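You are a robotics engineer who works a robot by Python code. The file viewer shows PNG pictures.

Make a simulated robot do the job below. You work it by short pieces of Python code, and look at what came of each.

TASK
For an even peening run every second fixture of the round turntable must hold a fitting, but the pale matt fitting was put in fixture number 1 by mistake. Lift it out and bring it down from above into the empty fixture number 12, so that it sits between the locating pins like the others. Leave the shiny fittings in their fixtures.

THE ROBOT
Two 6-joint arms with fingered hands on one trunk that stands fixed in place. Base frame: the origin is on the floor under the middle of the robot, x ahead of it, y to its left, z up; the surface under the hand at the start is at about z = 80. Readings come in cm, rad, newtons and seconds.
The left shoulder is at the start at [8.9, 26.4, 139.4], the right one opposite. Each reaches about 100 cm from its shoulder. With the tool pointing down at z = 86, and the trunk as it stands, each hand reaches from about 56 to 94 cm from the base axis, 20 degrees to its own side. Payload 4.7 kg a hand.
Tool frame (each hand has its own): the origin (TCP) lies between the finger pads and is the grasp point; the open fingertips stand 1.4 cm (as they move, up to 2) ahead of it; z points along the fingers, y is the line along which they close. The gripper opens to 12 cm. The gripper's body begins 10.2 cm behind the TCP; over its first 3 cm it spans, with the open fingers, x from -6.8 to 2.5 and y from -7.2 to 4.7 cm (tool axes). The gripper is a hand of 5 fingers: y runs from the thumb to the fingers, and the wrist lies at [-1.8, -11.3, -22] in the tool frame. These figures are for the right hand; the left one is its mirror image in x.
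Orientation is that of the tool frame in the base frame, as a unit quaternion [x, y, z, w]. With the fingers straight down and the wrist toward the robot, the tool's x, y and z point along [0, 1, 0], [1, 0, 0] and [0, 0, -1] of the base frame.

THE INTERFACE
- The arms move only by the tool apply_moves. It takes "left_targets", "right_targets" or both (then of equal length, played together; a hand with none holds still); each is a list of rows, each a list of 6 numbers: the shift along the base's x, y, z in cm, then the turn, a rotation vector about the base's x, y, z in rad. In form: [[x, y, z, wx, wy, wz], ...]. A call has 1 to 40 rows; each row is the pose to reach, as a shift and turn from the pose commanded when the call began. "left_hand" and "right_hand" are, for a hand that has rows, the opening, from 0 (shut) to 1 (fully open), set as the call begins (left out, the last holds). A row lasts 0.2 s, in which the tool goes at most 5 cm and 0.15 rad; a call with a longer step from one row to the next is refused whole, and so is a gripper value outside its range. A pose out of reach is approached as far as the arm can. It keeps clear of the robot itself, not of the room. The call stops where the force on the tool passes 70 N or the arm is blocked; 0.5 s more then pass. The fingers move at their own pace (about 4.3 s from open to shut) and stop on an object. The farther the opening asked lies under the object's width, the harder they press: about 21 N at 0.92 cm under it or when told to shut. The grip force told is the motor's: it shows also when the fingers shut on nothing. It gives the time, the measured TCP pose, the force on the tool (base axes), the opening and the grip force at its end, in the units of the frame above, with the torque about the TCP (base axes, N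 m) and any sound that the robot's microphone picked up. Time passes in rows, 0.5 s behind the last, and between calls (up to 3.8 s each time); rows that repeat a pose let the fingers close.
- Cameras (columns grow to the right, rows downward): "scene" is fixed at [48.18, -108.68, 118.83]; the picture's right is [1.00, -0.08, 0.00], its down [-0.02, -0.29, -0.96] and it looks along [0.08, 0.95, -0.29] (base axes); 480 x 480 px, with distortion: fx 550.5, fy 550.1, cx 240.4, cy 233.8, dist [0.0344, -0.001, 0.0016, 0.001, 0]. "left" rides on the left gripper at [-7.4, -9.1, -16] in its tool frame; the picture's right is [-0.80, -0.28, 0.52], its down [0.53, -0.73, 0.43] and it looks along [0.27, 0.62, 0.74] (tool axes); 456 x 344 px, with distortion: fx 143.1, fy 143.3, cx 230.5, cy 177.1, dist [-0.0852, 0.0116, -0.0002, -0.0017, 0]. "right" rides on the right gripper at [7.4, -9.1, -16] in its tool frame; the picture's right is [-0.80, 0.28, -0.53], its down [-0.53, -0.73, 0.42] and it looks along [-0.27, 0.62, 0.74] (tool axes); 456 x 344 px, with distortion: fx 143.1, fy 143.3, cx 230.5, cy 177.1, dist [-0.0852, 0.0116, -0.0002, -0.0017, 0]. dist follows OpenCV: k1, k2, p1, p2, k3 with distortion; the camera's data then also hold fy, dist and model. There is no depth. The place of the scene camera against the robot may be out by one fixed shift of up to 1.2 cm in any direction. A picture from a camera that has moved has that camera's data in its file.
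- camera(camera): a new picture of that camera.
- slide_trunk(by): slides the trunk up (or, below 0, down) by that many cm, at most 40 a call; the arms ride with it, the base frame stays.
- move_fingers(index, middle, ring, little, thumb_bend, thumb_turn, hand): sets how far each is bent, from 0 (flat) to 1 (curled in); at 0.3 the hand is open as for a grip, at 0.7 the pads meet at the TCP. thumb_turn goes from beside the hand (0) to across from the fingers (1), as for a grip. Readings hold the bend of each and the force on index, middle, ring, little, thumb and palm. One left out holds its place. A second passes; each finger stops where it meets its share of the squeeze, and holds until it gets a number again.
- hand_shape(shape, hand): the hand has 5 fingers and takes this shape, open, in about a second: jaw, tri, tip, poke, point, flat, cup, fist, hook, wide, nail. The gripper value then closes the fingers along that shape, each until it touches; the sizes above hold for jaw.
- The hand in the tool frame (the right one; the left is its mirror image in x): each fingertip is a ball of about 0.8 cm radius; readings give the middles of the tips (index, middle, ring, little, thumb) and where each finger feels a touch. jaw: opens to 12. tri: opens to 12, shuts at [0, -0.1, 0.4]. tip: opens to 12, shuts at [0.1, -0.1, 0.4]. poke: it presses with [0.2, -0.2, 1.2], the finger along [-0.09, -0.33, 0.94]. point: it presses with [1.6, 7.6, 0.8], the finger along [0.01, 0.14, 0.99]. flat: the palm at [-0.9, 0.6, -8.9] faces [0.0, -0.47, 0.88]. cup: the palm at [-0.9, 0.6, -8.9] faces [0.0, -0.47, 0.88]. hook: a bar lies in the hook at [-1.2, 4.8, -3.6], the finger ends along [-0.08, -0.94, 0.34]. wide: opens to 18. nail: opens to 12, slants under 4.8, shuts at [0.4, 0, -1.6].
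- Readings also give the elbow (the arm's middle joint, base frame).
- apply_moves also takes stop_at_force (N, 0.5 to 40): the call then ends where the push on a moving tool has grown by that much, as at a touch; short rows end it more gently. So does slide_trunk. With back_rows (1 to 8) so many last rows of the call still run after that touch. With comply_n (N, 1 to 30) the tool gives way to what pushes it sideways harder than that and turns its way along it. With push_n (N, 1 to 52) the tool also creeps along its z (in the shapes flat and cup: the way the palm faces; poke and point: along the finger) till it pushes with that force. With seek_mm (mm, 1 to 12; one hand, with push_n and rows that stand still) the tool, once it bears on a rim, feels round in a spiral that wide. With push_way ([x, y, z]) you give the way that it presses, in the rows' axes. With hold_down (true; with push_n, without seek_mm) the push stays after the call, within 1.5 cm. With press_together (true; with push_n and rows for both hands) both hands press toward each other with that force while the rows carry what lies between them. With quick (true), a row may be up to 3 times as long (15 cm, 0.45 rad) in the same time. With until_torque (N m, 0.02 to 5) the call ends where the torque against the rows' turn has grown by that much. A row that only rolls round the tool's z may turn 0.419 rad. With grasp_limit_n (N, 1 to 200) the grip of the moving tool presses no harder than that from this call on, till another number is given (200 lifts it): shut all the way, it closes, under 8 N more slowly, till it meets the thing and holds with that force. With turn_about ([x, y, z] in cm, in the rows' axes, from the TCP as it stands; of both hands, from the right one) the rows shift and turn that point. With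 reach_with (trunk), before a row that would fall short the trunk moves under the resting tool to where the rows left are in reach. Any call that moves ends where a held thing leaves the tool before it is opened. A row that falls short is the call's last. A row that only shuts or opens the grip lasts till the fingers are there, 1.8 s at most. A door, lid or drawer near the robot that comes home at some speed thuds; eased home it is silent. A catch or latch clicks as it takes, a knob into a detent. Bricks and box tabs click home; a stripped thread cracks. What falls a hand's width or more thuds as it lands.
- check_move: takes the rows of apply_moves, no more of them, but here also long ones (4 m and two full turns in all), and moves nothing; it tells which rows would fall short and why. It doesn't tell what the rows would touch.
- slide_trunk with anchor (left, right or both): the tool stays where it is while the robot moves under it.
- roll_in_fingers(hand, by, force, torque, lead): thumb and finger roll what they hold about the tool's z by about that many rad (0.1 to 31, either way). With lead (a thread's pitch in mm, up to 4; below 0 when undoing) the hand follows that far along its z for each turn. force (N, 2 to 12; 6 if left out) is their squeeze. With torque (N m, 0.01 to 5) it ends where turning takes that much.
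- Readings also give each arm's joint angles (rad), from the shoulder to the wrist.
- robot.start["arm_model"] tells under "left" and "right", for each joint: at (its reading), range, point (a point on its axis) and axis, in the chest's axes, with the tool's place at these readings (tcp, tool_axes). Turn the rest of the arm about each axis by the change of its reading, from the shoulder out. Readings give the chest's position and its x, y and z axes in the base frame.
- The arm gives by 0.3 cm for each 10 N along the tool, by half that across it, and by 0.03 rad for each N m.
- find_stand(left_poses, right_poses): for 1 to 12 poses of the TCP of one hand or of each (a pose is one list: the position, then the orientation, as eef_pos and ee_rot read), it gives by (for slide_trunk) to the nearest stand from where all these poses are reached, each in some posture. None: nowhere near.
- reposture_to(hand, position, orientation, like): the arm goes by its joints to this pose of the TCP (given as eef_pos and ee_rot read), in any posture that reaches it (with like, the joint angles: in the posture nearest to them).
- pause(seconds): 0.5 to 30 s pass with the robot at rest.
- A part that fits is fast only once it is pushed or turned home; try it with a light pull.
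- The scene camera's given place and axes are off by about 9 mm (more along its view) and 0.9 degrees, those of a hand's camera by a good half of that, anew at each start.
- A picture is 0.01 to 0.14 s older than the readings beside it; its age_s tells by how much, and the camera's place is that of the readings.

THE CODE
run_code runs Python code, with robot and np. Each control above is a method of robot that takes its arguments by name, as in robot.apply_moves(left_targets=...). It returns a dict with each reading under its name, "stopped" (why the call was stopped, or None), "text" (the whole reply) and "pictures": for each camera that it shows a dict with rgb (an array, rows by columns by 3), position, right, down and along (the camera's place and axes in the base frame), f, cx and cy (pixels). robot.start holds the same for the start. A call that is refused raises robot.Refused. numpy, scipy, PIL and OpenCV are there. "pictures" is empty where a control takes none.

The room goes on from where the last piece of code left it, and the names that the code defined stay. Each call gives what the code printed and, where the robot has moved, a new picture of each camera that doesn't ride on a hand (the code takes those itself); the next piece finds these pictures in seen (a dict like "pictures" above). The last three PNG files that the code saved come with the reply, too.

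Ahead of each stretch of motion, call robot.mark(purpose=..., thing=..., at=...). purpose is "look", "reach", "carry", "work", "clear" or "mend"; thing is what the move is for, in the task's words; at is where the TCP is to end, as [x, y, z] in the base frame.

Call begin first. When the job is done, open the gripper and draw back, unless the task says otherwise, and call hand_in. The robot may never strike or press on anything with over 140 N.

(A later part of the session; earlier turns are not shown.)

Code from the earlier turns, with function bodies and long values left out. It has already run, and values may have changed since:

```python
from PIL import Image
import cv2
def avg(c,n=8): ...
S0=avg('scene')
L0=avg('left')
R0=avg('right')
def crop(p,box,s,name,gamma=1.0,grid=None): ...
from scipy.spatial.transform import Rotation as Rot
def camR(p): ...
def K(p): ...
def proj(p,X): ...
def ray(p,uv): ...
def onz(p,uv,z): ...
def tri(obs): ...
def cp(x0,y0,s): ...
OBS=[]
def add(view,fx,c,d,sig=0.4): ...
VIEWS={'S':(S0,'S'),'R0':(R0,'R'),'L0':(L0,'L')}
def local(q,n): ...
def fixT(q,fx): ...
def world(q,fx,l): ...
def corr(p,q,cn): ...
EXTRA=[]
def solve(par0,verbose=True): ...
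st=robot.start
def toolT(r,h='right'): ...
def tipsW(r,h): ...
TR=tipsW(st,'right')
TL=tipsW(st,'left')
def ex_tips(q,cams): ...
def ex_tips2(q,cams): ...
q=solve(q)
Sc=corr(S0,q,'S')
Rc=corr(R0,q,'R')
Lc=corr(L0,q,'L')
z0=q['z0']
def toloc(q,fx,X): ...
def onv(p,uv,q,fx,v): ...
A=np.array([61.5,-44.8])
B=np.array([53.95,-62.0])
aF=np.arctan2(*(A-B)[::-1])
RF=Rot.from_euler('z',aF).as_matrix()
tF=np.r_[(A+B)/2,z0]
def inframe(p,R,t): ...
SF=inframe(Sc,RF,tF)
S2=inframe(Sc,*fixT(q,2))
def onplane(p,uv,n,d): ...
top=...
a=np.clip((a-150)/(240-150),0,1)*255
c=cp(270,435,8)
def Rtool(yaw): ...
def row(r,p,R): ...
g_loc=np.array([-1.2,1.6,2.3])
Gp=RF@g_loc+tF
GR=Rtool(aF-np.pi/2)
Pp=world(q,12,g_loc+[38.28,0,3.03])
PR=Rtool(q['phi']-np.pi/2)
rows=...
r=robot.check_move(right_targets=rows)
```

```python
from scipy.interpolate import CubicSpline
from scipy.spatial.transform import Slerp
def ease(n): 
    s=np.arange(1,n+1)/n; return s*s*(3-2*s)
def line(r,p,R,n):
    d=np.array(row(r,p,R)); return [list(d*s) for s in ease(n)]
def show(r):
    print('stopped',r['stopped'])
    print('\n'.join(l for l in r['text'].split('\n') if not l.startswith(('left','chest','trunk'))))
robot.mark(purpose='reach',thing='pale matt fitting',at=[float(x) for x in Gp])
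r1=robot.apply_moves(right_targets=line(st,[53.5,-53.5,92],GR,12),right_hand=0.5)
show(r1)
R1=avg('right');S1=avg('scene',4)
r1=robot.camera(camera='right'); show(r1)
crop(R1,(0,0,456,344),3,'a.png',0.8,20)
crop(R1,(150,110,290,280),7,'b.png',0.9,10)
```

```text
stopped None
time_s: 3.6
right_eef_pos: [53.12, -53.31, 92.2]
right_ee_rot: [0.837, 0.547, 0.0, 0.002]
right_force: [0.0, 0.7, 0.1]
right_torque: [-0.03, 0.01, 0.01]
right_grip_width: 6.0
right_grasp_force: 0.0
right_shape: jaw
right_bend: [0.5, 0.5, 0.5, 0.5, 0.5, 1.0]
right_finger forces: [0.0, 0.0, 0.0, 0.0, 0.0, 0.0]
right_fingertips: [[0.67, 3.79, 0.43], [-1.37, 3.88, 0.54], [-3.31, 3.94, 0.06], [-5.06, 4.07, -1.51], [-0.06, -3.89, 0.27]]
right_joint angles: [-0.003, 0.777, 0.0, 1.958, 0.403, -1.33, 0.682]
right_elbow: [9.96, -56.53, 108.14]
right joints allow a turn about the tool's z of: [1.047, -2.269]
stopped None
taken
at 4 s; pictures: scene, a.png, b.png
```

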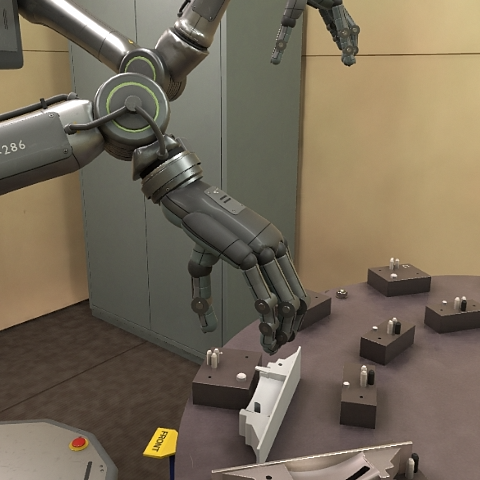

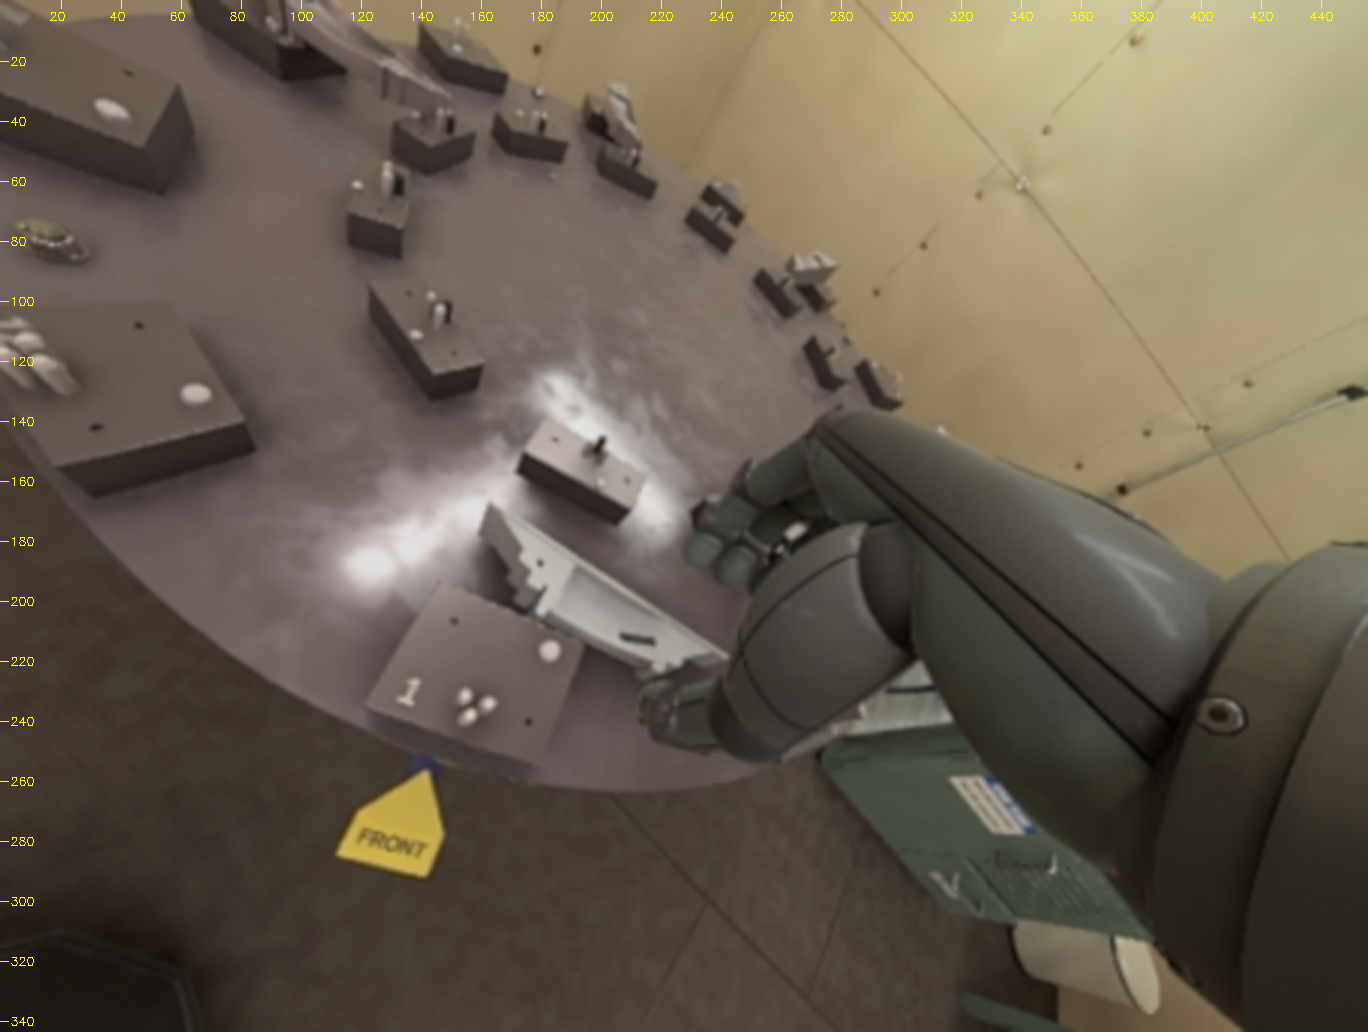

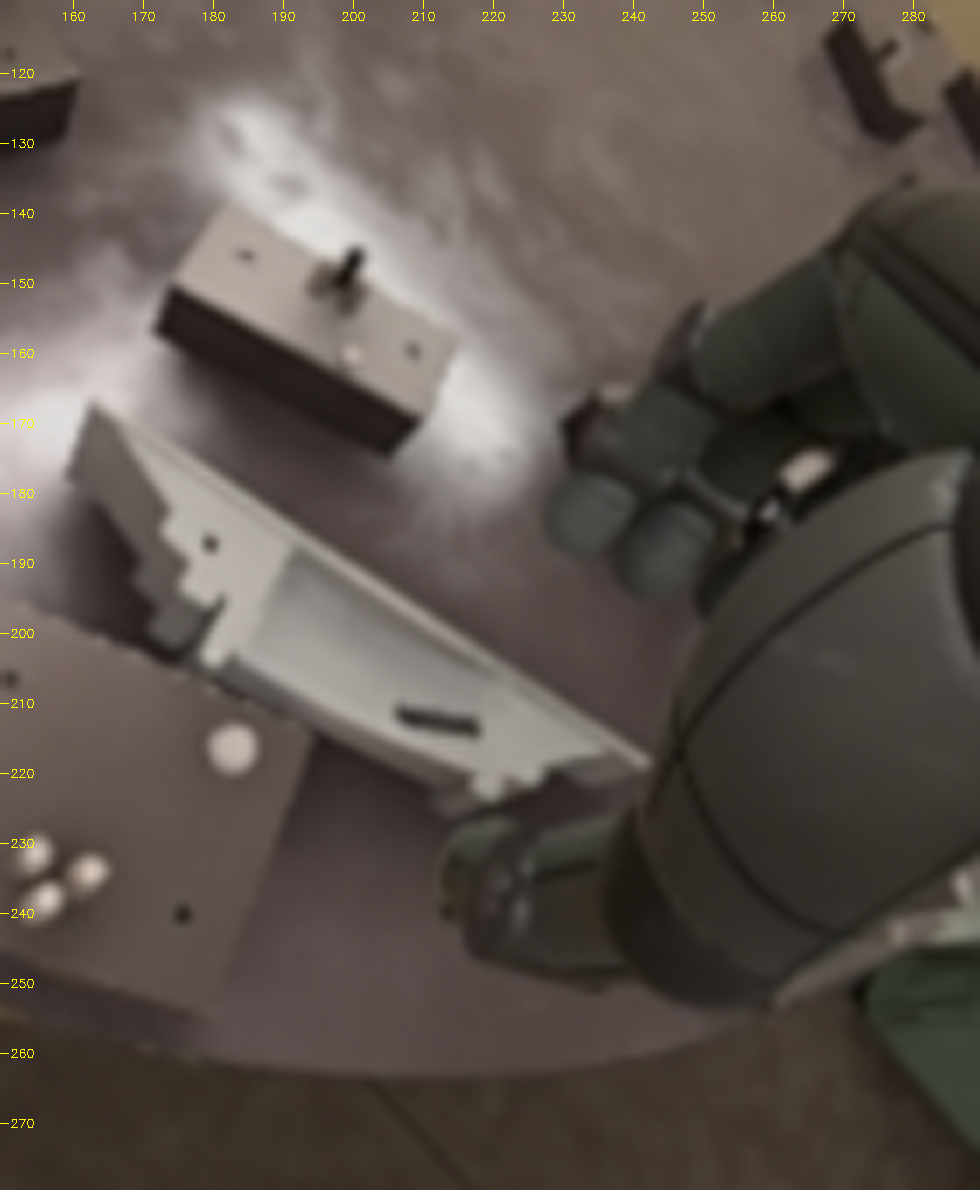

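```python
Rt0,tt0=toolT(st); Rct=camR(R0)@Rt0; pct=(R0['position']-tt0)@Rt0
def toolFromCam(p):
    R=camR(p).T@Rct; return R,p['position']-R@pct
print(pct,toolFromCam(R1))
def blob(p,uv,rad,sign):
    g=p['rgb'].mean(2); uv=np.array(uv,float)
    for it in range(6):
        n=int(np.ceil(rad*1.6))*4*2+1
        xs=(np.arange(n)-n//2)/4.
        X,Y=np.meshgrid(xs,xs)
        I=cv2.remap(g.astype(np.float32),(X+uv[0]).astype(np.float32),(Y+uv[1]).astype(np.float32),cv2.INTER_CUBIC)*sign
        rr=np.hypot(X,Y); bg=np.median(I[(rr>rad)&(rr<rad*1.5)]); pk=I[rr<=rad].max()
        w=np.clip(I-(bg+0.35*(pk-bg)),0,None)*(rr<=rad)
        uv=uv+np.array([(w*X).sum(),(w*Y).sum()])/w.sum()
    return uv
def auto(view,items,sig=0.25):
    p,cn=VIEWS[view]; pc=corr(p,q,cn)
    for fx,n,rad in items:
        u0=proj(pc,world(q,fx,local(q,n)))[0]
        u=blob(p,u0,rad,-1 if n[0]=='h' else 1)
        print(view,fx,n,u,u-u0)
        OBS[:]=[o for o in OBS if o[:3]!=(view,fx,n)]
        OBS.append((view,fx,n,u,sig))
VIEWS['R1']=(R1,'R')
auto('R1',[(1,'hA',3),(1,'hB',3),(1,'hC',2.3),(1,'hD',2.3),(1,'padO',5),(12,'hA',3.5),(12,'hB',3.5),(12,'padO',7),(12,'padI',3),(12,'hC',2),(12,'hD',2),(11,'padO',8),(11,'padI',3),(11,'hB',3)])
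add('R1',1,cp(150,110,7),dict(iTom=(172,283),iTop=(425,421),iBom=(151,333),iBop=(391,459),oTip=(314,733)),0.5)
add('R1',1,cp(150,110,7),dict(pOmc=(35,854),pOpc=(90,871),pOec=(47,900)),0.5)
add('R1',12,cp(0,0,3),dict(oBip=(256,451),oBop=(95,497),oTim=(171,301),iBop=(432,401),iBip=(479,388)),0.7)
auto('S',[(1,'hA',3),(1,'hB',3),(1,'hC',3),(12,'hA',2.5),(12,'hB',2.5),(12,'hC',2.5),(11,'hA',2),(11,'hB',2),(11,'hC',2.3),(11,'hD',2.3)],0.25)
q=solve(q)
Sc=corr(S0,q,'S');Rc=corr(R0,q,'R');Lc=corr(L0,q,'L');R1c=corr(R1,q,'R')
crop(R1,(155,160,250,230),13,'a.png',0.8,5)
```

```text
[  7.428  -8.992 -15.977] (array([[ 0.398,  0.918,  0.002],
       [ 0.918, -0.398, -0.003],
       [-0.002,  0.003, -1.   ]]), array([ 53.199, -53.253,  92.198]))
R1 1 hA [175.646 240.239] [ 0.467 -0.157]
R1 1 hB [150.95  206.674] [ 0.405 -0.247]
R1 1 hC [208.578 159.693] [ 0.235 -0.258]
R1 1 hD [184.703 146.067] [ 0.357 -0.346]
R1 1 padO [182.949 216.334] [0.386 0.005]
R1 12 hA [ 31.57  142.027] [ 0.094 -0.438]
R1 12 hB [ 45.864 108.095] [ 0.232 -0.511]
R1 12 padO [ 64.777 130.561] [ 0.474 -0.426]
R1 12 padI [138.196 110.925] [-0.233 -0.168]
R1 12 hC [150.752 117.278] [ 0.078 -0.109]
R1 12 hD [135.932  97.326] [0.264 0.028]
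R1 11 padO [36.452 35.709] [-0.337 -0.582]
R1 11 padI [118.655  61.079] [ 0.016 -0.173]
R1 11 hB [42.409 24.008] [ 0.014 -0.584]
S 1 hA [209.3 376.7] [ 0.177 -0.008]
S 1 hB [246.289 356.694] [ 0.244 -0.035]
S 1 hC [360.908 396.493] [ 0.44  -0.029]
S 12 hA [278.183 301.303] [ 0.014 -0.074]
S 12 hB [316.057 296.987] [-0.05   0.133]
S 12 hC [379.185 337.949] [ 0.067 -0.154]
S 11 hA [379.462 270.014] [-0.154 -0.099]
S 11 hB [417.123 273.031] [-0.003 -0.32 ]
S 11 hC [441.094 309.628] [-0.176 -0.214]
S 11 hD [473.638 305.134] [ 0.027 -0.1  ]
cost 40.1925658358347 278
cx 95.771±0.167; cy -60.104±0.103; z0 79.908±0.129; phi 2.308±0.002; h 3.028±0.024; ouo 49.171±0.161; oui 42.246±0.139; ovp 4.450±0.084; ovm -4.415±0.093; iuo 31.541±0.108; iui 27.638±0.096; ivp 4.380±0.061; ivm -4.416±0.077; hA_u 47.431±0.158; hA_v 2.972±0.087; hB_u 44.002±0.146; hB_v -2.741±0.082; hC_u 29.353±0.101; hC_v 3.063±0.061; hD_u 29.357±0.104; hD_v -2.953±0.065; padO_u 43.555±0.145; padO_v 2.556±0.082; padO_z 3.479±0.037; padI_u 31.119±0.107; padI_v 1.260±0.074; padI_z 3.436±0.045; pOe_u 48.274±0.164; pOs_u 47.510±0.160; pIe_u 28.291±0.103; pIs_u 29.187±0.103; pv -0.010±0.078; pg 0.586±0.025; pz 5.001±0.034; Stx -0.579±0.143; Sty -0.795±0.094; Stz 0.537±0.244; Srx -0.001±0.001; Sry -0.016±0.002; Srz 0.001±0.001; Rtx 0.086±0.065; Rty 0.204±0.053; Rtz -0.057±0.074; Rrx -0.003±0.001; Rry -0.000±0.001; Rrz 0.005±0.002; Ltx -0.265±0.095; Lty -0.311±0.089; Ltz -0.244±0.140; Lrx -0.005±0.003; Lry -0.003±0.003; Lrz 0.002±0.002
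('R0', 12, 'iBip') [-0.838  0.424]
('R1', 12, 'oTim') [-0.802 -0.526]
at 4 s; pictures: a.png
```

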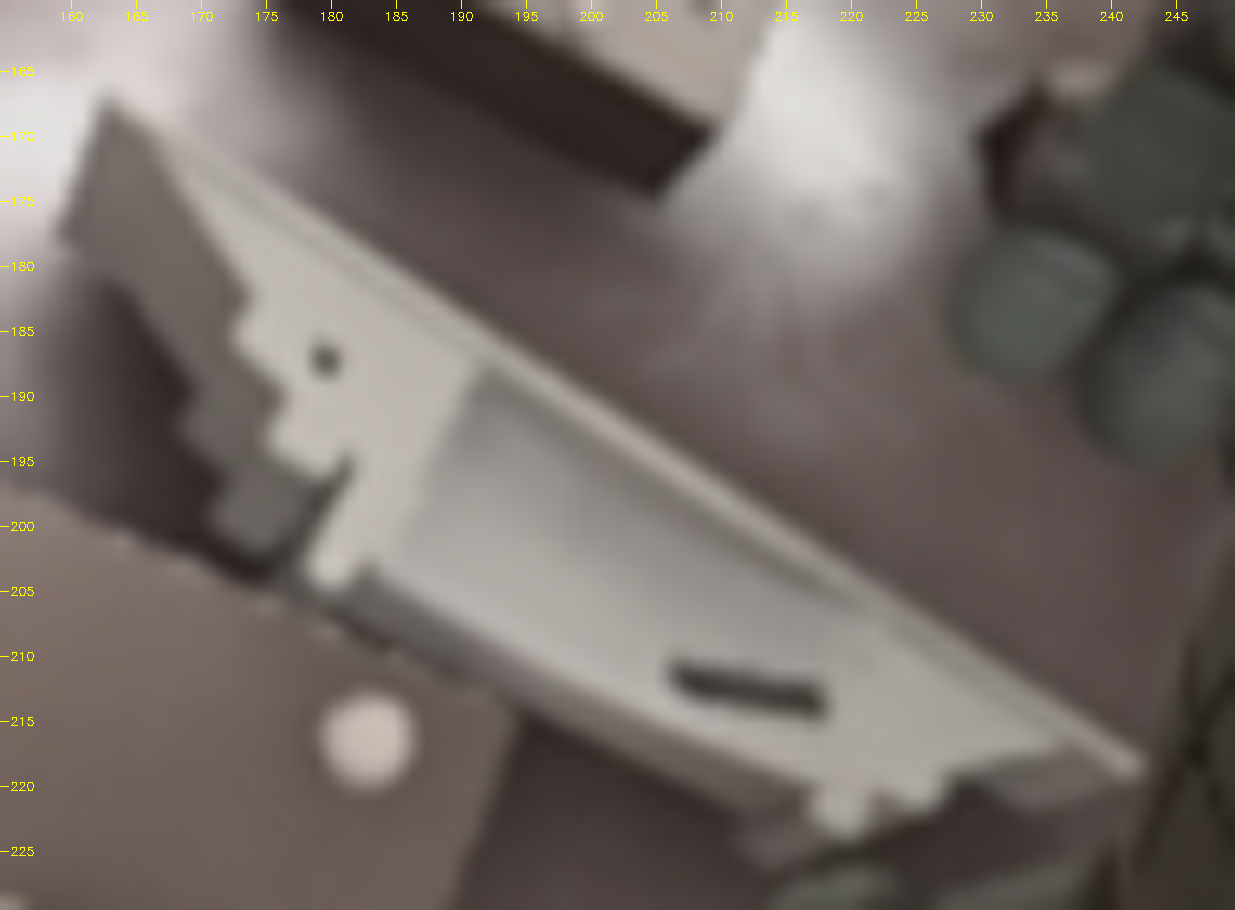

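```python
cs=cp(230,338,9);cr=cp(155,160,13)
holeS=blob(S0,cs(451,238),3.2,-1);holeR=blob(R1,cr(325,361),2.8,-1)
pts=dict(A=((630,74),(108,97)),B=((253,1001),(1139,770)),s2=((440,186),(230,338)),s4=((349,218),(264,447)),s1=((497,192),(250,295)),s3=((412,223),(287,395)),tipF=((603,127),(155,148)),
 ear=((229,262),(325,590)),lug1=((106,636),(808,820)),lug2=((84,684),(858,841)),n4=((141,769),(933,813)),n5=((195,778),(952,775)),n6=((266,930),(1075,745)),pkfl=((507,342),(483,362)),edgefar=((276,343),(372,568)),edgenear=((142,641),(818,787)),lugb2=((83,870),(775,866)))
FM={}
for k,(a,b) in pts.items():
    X,e=tri([(Sc,cs(*a)),(R1c,cr(*b))]); FM[k]=X; print(k,X,(X-tF)@RF,e)
X,e=tri([(Sc,holeS),(R1c,holeR)]);FM['hole']=X;print('hole',X,(X-tF)@RF,e)
R1F=inframe(R1c,RF,tF);SF=inframe(Sc,RF,tF)
print('far bottom',onz(R1F,cr(55,243),0.03))
for v in [3.1,3.3]:
  print(onplane(R1F,[cr(450,625),cr(550,680),cr(650,728),cr(750,765)],[0,1,0],v),onplane(R1F,[cr(560,730),cr(650,778),cr(730,812)],[0,1,0],v))
  print(onplane(SF,[cs(258,410),cs(232,480),cs(200,550),cs(165,610)],[0,1,0],v))
print('block', (np.array([world(q,1,local(q,n)) for n in ['oTip','oTim','oTop']])-tF)@RF)
```

```text
A [ 61.534 -44.657  84.524] [9.537 0.027 4.645] [array([-0.41,  0.25]), array([ 0.05, -0.35])]
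B [ 53.933 -62.063  83.005] [-9.456 -0.01   3.126] [array([-0.02,  0.01]), array([ 0.  , -0.01])]
s2 [ 58.487 -46.739  84.078] [6.405 1.979 4.199] [array([-0.02,  0.01]), array([ 0.  , -0.02])]
s4 [ 57.087 -47.367  83.994] [5.268 3.009 4.115] [array([-0.22,  0.09]), array([ 0.02, -0.17])]
s1 [ 59.227 -46.929  84.038] [6.529 1.225 4.159] [array([-0.29,  0.15]), array([ 0.03, -0.23])]
s3 [ 57.907 -47.586  83.989] [5.397 2.171 4.11 ] [array([-0.44,  0.2 ]), array([ 0.04, -0.34])]
tipF [ 61.06  -45.4    84.141] [8.665 0.162 4.261] [array([-0.01,  0.01]), array([ 0.  , -0.01])]
ear [ 55.276 -48.351  83.972] [3.639 4.272 4.093] [array([-0.37,  0.13]), array([ 0.03, -0.28])]
lug1 [ 52.858 -55.709  83.299] [-4.071  3.528  3.42 ] [array([-0.62,  0.15]), array([ 0.01, -0.38])]
lug2 [ 52.554 -56.555  83.246] [-4.968  3.466  3.367] [array([-0.22,  0.05]), array([ 0.  , -0.13])]
n4 [ 53.081 -57.987  83.058] [-6.067  2.409  3.178] [array([-0.37,  0.09]), array([ 0.  , -0.21])]
n5 [ 53.673 -58.319  83.135] [-6.133  1.733  3.256] [array([-0.45,  0.12]), array([ 0.01, -0.25])]
n6 [ 54.262 -60.826  82.957] [-8.192  0.186  3.078] [array([ 0.21, -0.06]), array([-0.  ,  0.11])]
pkfl [ 58.861 -50.307  83.792] [3.288 0.203 3.913] [array([ 0.36, -0.17]), array([-0.03,  0.25])]
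edgefar [ 55.868 -49.133  83.185] [3.161 3.416 3.305] [array([-0.08,  0.03]), array([ 0.01, -0.06])]
edgenear [ 53.311 -55.872  83.321] [-4.038  3.048  3.442] [array([-0.36,  0.09]), array([ 0.01, -0.22])]
lugb2 [ 52.59  -56.494  80.598] [-4.897  3.458  0.719] [array([ 0.06, -0.01]), array([-0.  ,  0.04])]
hole [ 58.444 -48.05   83.995] [5.188 1.492 4.116] [array([-0.08,  0.04]), array([ 0.01, -0.06])]
far bottom [[9.506 0.133 0.03 ]]
[[ 1.658  3.1    2.068]
 [-0.02   3.1    2.097]
 [-1.642  3.1    2.35 ]
 [-3.104  3.1    2.963]] [[-0.844  3.1    0.516]
 [-2.469  3.1    0.559]
 [-3.788  3.1    0.916]]
[[ 1.258  3.1    3.478]
 [ 0.086  3.1    3.147]
 [-1.318  3.1    2.995]
 [-2.8    3.1    3.076]]
[[ 1.733  3.3    2.574]
 [ 0.088  3.3    2.602]
 [-1.502  3.3    2.851]
 [-2.936  3.3    3.452]] [[-0.72   3.3    1.052]
 [-2.314  3.3    1.095]
 [-3.607  3.3    1.445]]
[[ 1.957  3.3    3.021]
 [ 0.77   3.3    2.686]
 [-0.651  3.3    2.531]
 [-2.152  3.3    2.614]]
block [[ 0.364  4.029  3.057]
 [ 9.182  4.944  3.057]
 [-0.351 10.916  3.057]]
at 4 s; pictures: none, as the robot has not moved
```

```python
def cur():
    p=robot.camera(camera='right')['pictures']['right']; return toolFromCam(p)
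def rowT(T,p,R): return np.r_[np.array(p)-T[1],Rot.from_matrix(R@T[0].T).as_rotvec()]
g_loc=np.array([-1.05,1.55,2.1])
Gp=RF@g_loc+tF; GR=Rtool(aF+0.002-np.pi/2)
T=cur(); d=rowT(T,Gp,GR); print(T[1],Gp,d)
n=12; rows=[]
for i in range(1,n+1):
    s=i/n; sz=1-(1-s)**1.4; sh=min(1,sz/0.55); sh=np.sin(sh*np.pi/2)
    x=d*sh; x[2]=d[2]*sz; rows.append(list(x))
robot.mark(purpose='reach',thing='pale matt fitting',at=[float(x) for x in Gp])
r2=robot.apply_moves(right_targets=rows,stop_at_force=6)
show(r2)
R2=avg('right');S2p=avg('scene',4)
T=toolFromCam(R2);print(T[1],(T[1]-tF)@RF); print((np.array(r2['right_fingertips'])@T[0].T+T[1]-tF)@RF)
crop(R2,(100,90,300,280),6,'a.png',0.8,10)
crop(S2p,(180,310,330,480),6,'b.png',0.8,10)
```

```text
[ 53.199 -53.253  92.198] [ 55.884 -53.738  81.979] [  2.684  -0.485 -10.219   0.003   0.002  -0.003]
stopped None
time_s: 8.6
right_eef_pos: [55.99, -53.84, 82.13]
right_ee_rot: [0.839, 0.545, -0.001, -0.001]
right_force: [-0.1, -0.6, 0.7]
right_torque: [0.01, 0.02, 0.01]
right_grip_width: 6.0
right_grasp_force: 0.1
right_shape: jaw
right_bend: [0.5, 0.5, 0.5, 0.5, 0.5, 1.0]
right_finger forces: [0.1, 0.0, 0.0, 0.1, 0.0, 0.0]
right_fingertips: [[0.67, 3.79, 0.43], [-1.37, 3.88, 0.54], [-3.31, 3.94, 0.06], [-5.06, 4.07, -1.51], [-0.06, -3.89, 0.27]]
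right_joint angles: [0.035, 0.607, 0.0, 1.669, 0.293, -1.115, 0.541]
right_elbow: [11.62, -51.09, 103.21]
right joints allow a turn about the tool's z of: [1.745, -2.967]
[ 55.939 -53.87   82.107] [-1.148  1.447  2.227]
[[-0.485 -2.343  1.786]
 [-2.526 -2.43   1.68 ]
 [-4.465 -2.488  2.165]
 [-6.212 -2.619  3.738]
 [-1.203  5.337  1.968]]
at 9 s; pictures: scene, a.png, b.png
```

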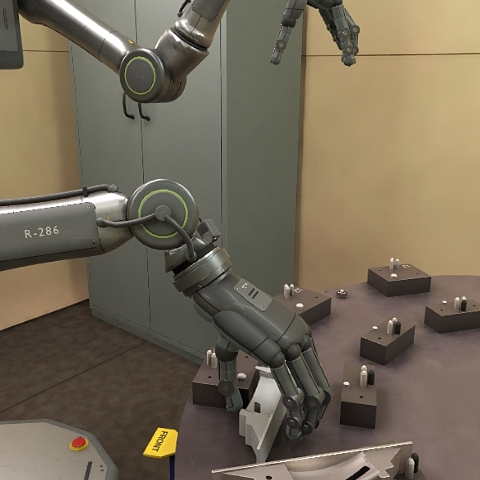

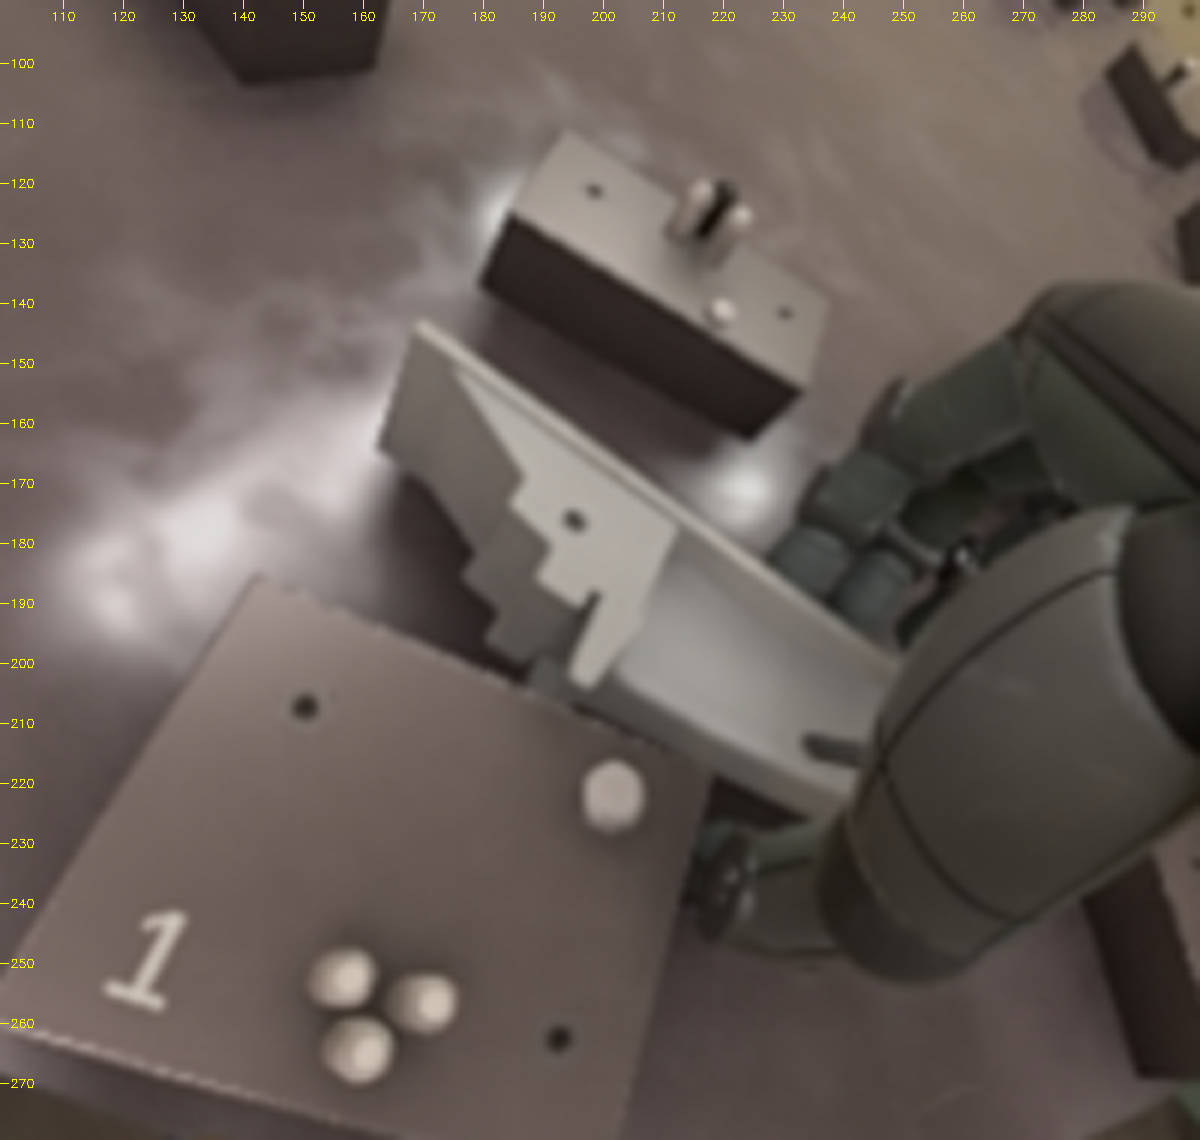

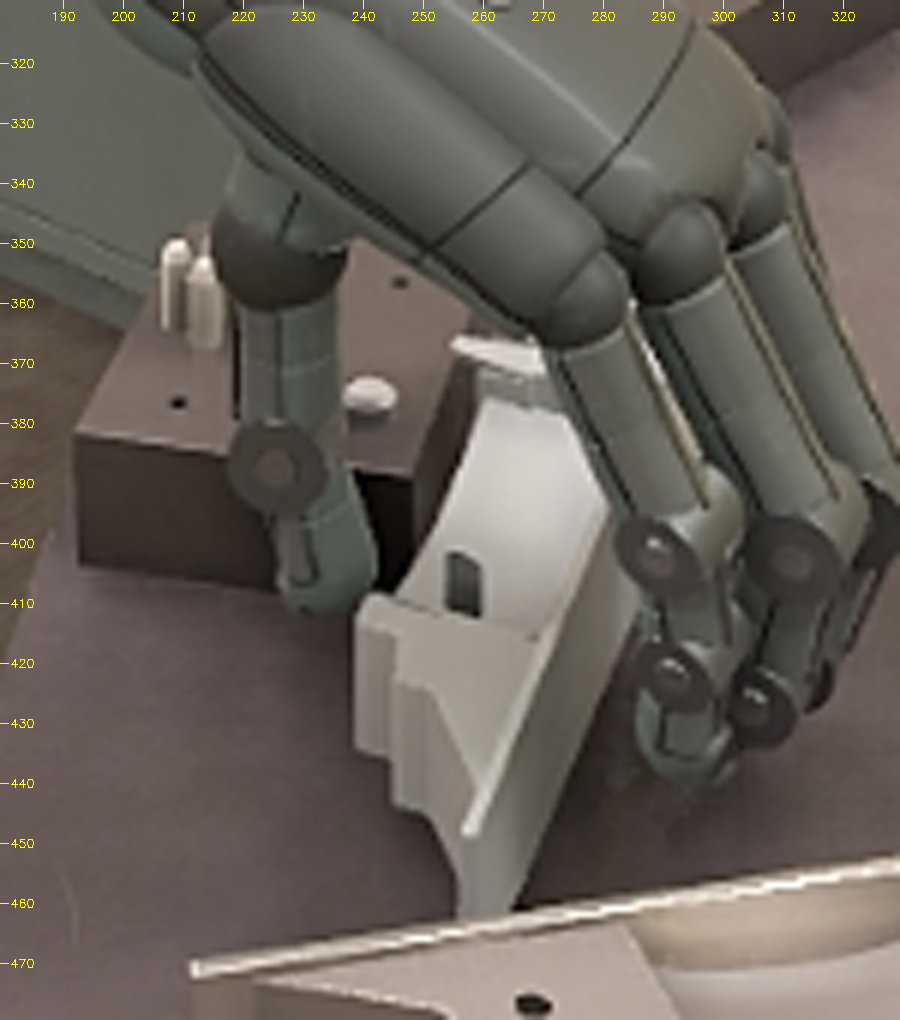

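```python
d=np.r_[RF@np.array([0.12,0.05,-0.28]),0,0,0]
rows=[list(d*min(1,i/2)) for i in range(1,9)]
r3=robot.apply_moves(right_targets=rows,right_hand=0.2)
show(r3)
R3=avg('right');S3=avg('scene',4)
T=toolFromCam(R3);print(T[1],(T[1]-tF)@RF); print((np.array(r3['right_fingertips'])@T[0].T+T[1]-tF)@RF)
crop(R3,(100,90,300,280),6,'a.png',0.8,10)
crop(S3,(180,310,330,480),6,'b.png',0.8,10)
```

```text
stopped None
time_s: 10.7
right_eef_pos: [55.99, -53.77, 81.69]
right_ee_rot: [0.838, 0.546, -0.001, -0.001]
right_force: [0.0, -0.3, 0.2]
right_mean force: [0.06, -0.14, -0.16]
right_torque: [-0.01, 0.03, 0.05]
right_grip_width: 2.94
right_grasp_force: 13.6
right_shape: jaw
right_bend: [0.61, 0.61, 0.62, 0.64, 0.59, 1.0]
right_finger forces: [6.9, 2.9, 2.2, 0.8, 13.1, 0.0]
right_fingertips: [[0.69, 2.22, 0.5], [-1.29, 2.24, 0.47], [-3.31, 2.09, 0.02], [-5.04, 2.04, -1.45], [0.17, -2.48, 0.3]]
right_touch: [[0.68, 1.66, 0.56], [-1.27, 1.54, 0.35], [-3.18, 1.56, 0.06], [-5.16, 1.45, -1.36], [0.11, -1.77, 0.32]]
right_joint angles: [0.035, 0.6, 0.0, 1.662, 0.288, -1.108, 0.536]
right_elbow: [11.63, -50.97, 103.25]
right joints allow a turn about the tool's z of: [1.745, -2.967]
[ 55.981 -53.778  81.729] [-1.047  1.445  1.85 ]
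[[-0.361 -0.776  1.347]
 [-2.341 -0.793  1.379]
 [-4.36  -0.641  1.831]
 [-6.089 -0.59   3.302]
 [-0.874  3.925  1.553]]
at 11 s; pictures: scene, a.png, b.png
```

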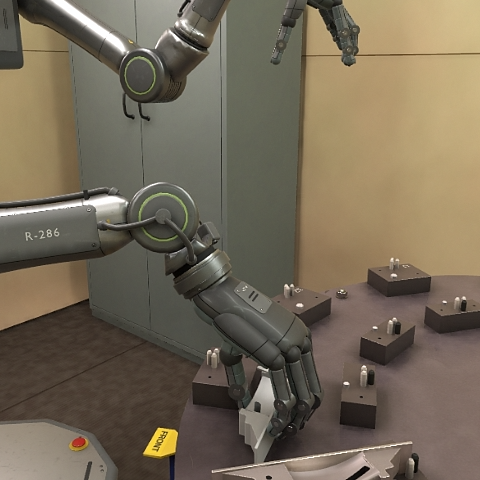

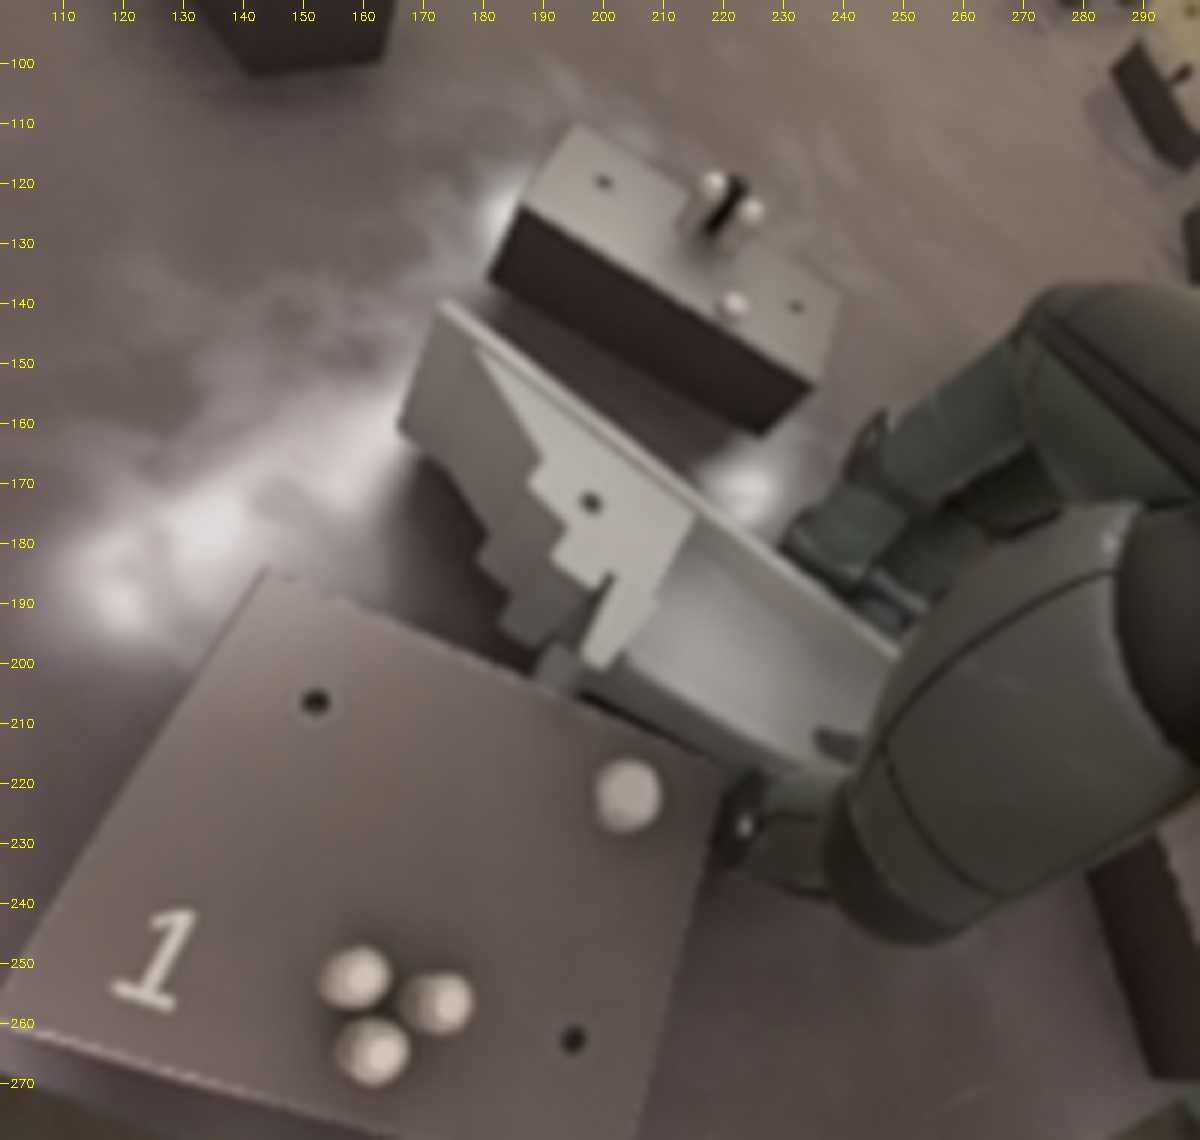

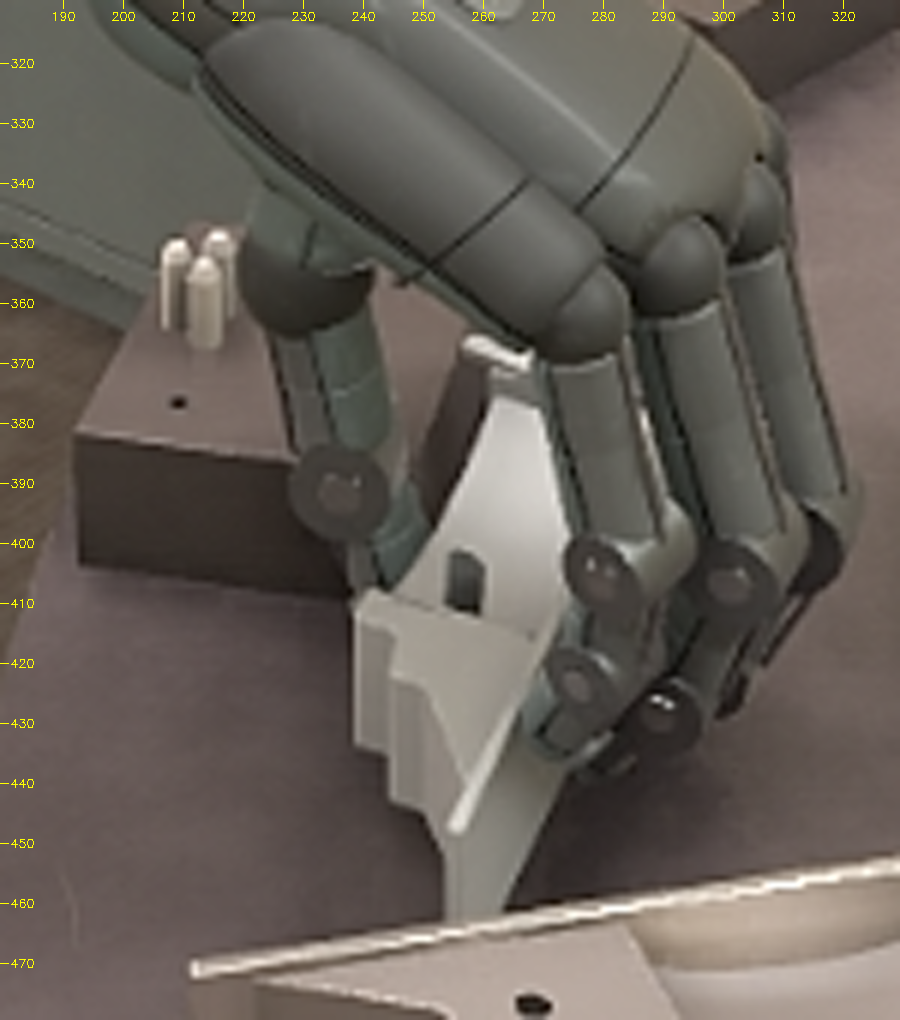

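```python
VIEWS['R2']=(R2,'R')
auto('R2',[(1,'hA',4),(1,'hB',4),(1,'hC',2.6),(1,'hD',2.6),(1,'padO',7.5),(1,'padI',3.5),(12,'padI',4),(12,'hC',2.5)])
q=solve(q)
robot.mark(purpose='carry',thing='pale matt fitting',at=[float(x) for x in world(q,12,[38.28-1.05,1.45,4.9])])
rows=[[0,0,0,0,0,0]]+[list(np.array([0.3,0,7.8,0,0,0])*s) for s in ease(8)]
r4=robot.apply_moves(right_targets=rows,right_hand=0.0)
show(r4)
R4=avg('right');S4=avg('scene',6)
T=toolFromCam(R4);print(T[1])
crop(R4,(100,90,300,280),6,'a.png',0.8,10)
crop(S4,(180,270,330,440),6,'b.png',0.8,10)
```

```text
R2 1 hA [192.703 262.673] [1.496 0.935]
R2 1 hB [150.438 207.399] [1.147 1.033]
R2 1 hC [230.425 141.773] [0.648 0.586]
R2 1 hD [198.622 121.344] [0.849 0.591]
R2 1 padO [201.595 221.69 ] [0.281 0.431]
R2 1 padI [220.297 141.037] [1.087 0.467]
R2 12 padI [133.493  69.559] [0.801 0.879]
R2 12 hC [151.37   80.368] [0.863 0.848]
cost 64.64003032476882 294
cx 95.714±0.125; cy -60.186±0.101; z0 79.913±0.101; phi 2.305±0.002; h 3.031±0.023; ouo 49.163±0.122; oui 42.237±0.106; ovp 4.477±0.084; ovm -4.380±0.093; iuo 31.529±0.085; iui 27.630±0.076; ivp 4.397±0.061; ivm -4.410±0.077; hA_u 47.432±0.119; hA_v 3.012±0.087; hB_u 43.997±0.110; hB_v -2.704±0.081; hC_u 29.333±0.078; hC_v 3.104±0.059; hD_u 29.354±0.082; hD_v -2.925±0.062; padO_u 43.548±0.109; padO_v 2.549±0.081; padO_z 3.456±0.034; padI_u 31.105±0.082; padI_v 1.338±0.065; padI_z 3.460±0.037; pOe_u 48.272±0.125; pOs_u 47.505±0.121; pIe_u 28.288±0.083; pIs_u 29.185±0.082; pv -0.007±0.078; pg 0.583±0.026; pz 4.990±0.033; Stx -0.704±0.135; Sty -0.795±0.088; Stz 0.531±0.196; Srx -0.001±0.001; Sry -0.018±0.002; Srz 0.000±0.001; Rtx -0.025±0.059; Rty 0.141±0.051; Rtz -0.124±0.073; Rrx -0.001±0.001; Rry -0.004±0.001; Rrz 0.005±0.002; Ltx -0.286±0.093; Lty -0.276±0.088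; Ltz -0.222±0.139; Lrx -0.007±0.003; Lry -0.004±0.003; Lrz 0.001±0.002
('R0', 12, 'iBip') [-0.992  0.453]
('L0', 11, 'oTip') [ 0.473 -0.833]
('R1', 12, 'oBip') [0.801 0.408]
('R1', 12, 'oBop') [-0.306  0.849]
stopped None
time_s: 13.0
right_eef_pos: [56.33, -53.69, 89.48]
right_ee_rot: [0.839, 0.545, -0.002, -0.001]
right_force: [-0.1, 0.6, -3.4]
right_torque: [-0.04, 0.04, -0.01]
right_grip_width: 2.77
right_grasp_force: 20.9
right_shape: jaw
right_bend: [0.61, 0.62, 0.62, 0.65, 0.6, 1.0]
right_finger forces: [10.8, 5.0, 2.2, 1.2, 19.0, 0.0]
right_fingertips: [[0.69, 2.22, 0.5], [-1.26, 2.07, 0.38], [-3.4, 1.97, 0.06], [-5.14, 1.93, -1.4], [0.17, -2.48, 0.3]]
right_touch: [[0.65, 1.62, 0.47], [-1.26, 1.5, 0.34], [-3.21, 1.41, 0.0], [-5.16, 1.26, -1.44], [0.15, -1.8, 0.36]]
right_joint angles: [0.061, 0.709, 0.0, 1.827, 0.367, -1.285, 0.613]
right_elbow: [12.92, -54.61, 106.22]
right joints allow a turn about the tool's z of: [1.222, -2.443]
[ 56.241 -53.63   89.544]
at 13 s; pictures: scene, a.png, b.png
```

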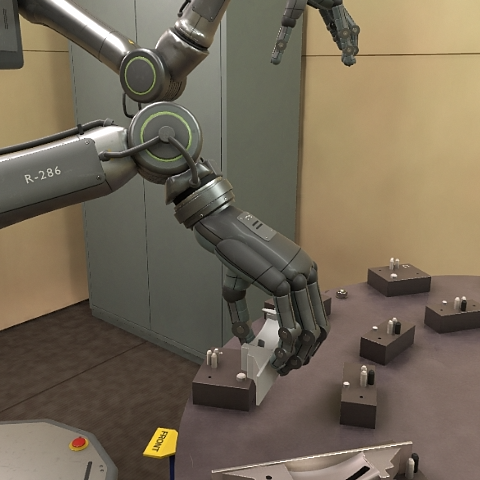

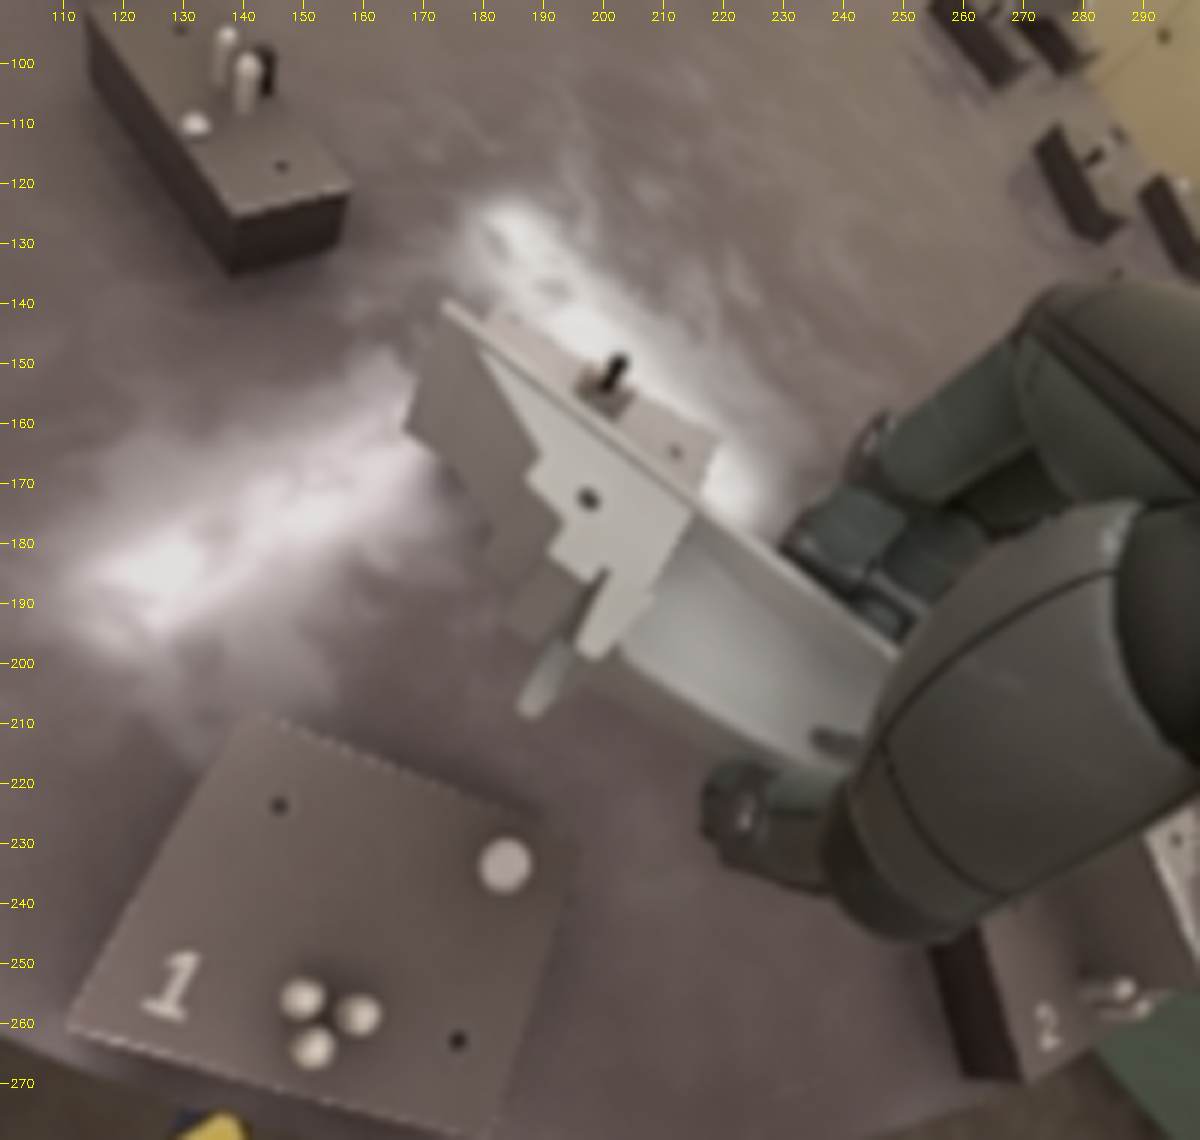

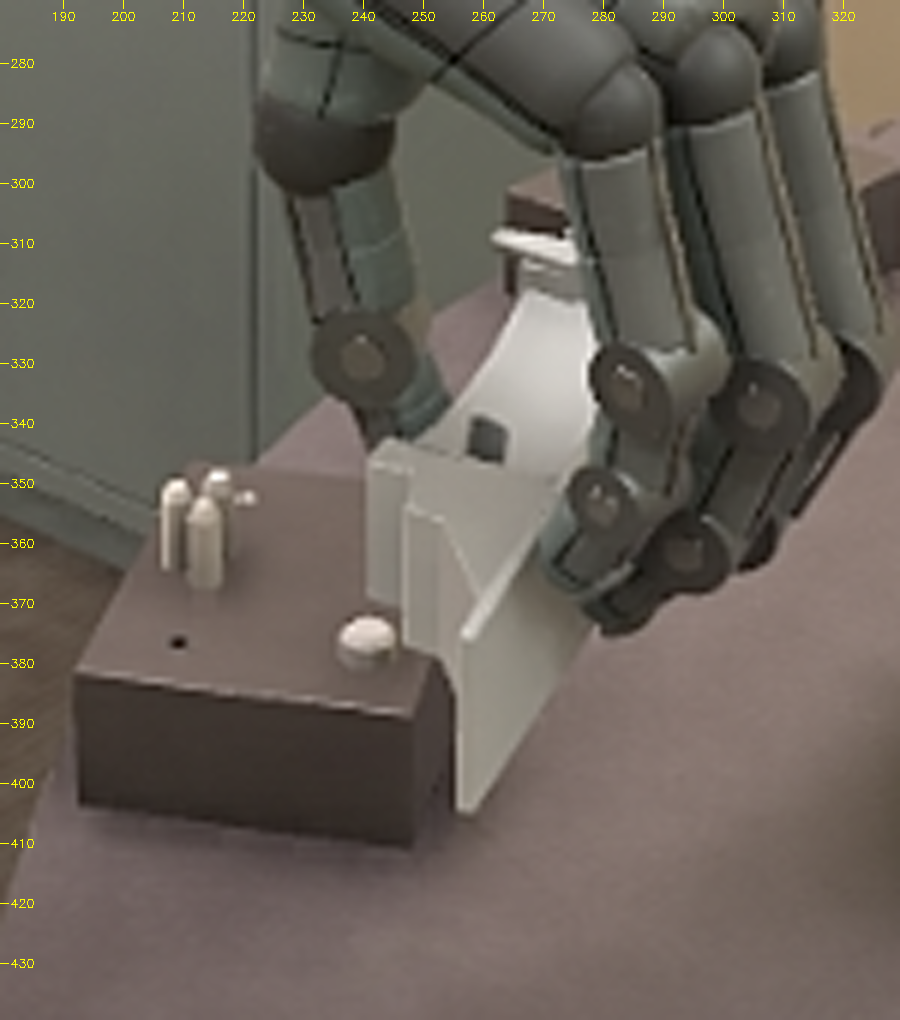

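```python
crop(R2,(155,132,255,232),12,'a.png',0.8,5)
crop(R4,(155,132,255,232),12,'b.png',0.8,5)
crop(S4,(230,300,295,412),11,'c.png',1.0,5)
```

```text
at 13 s; pictures: a.png, b.png, c.png
```

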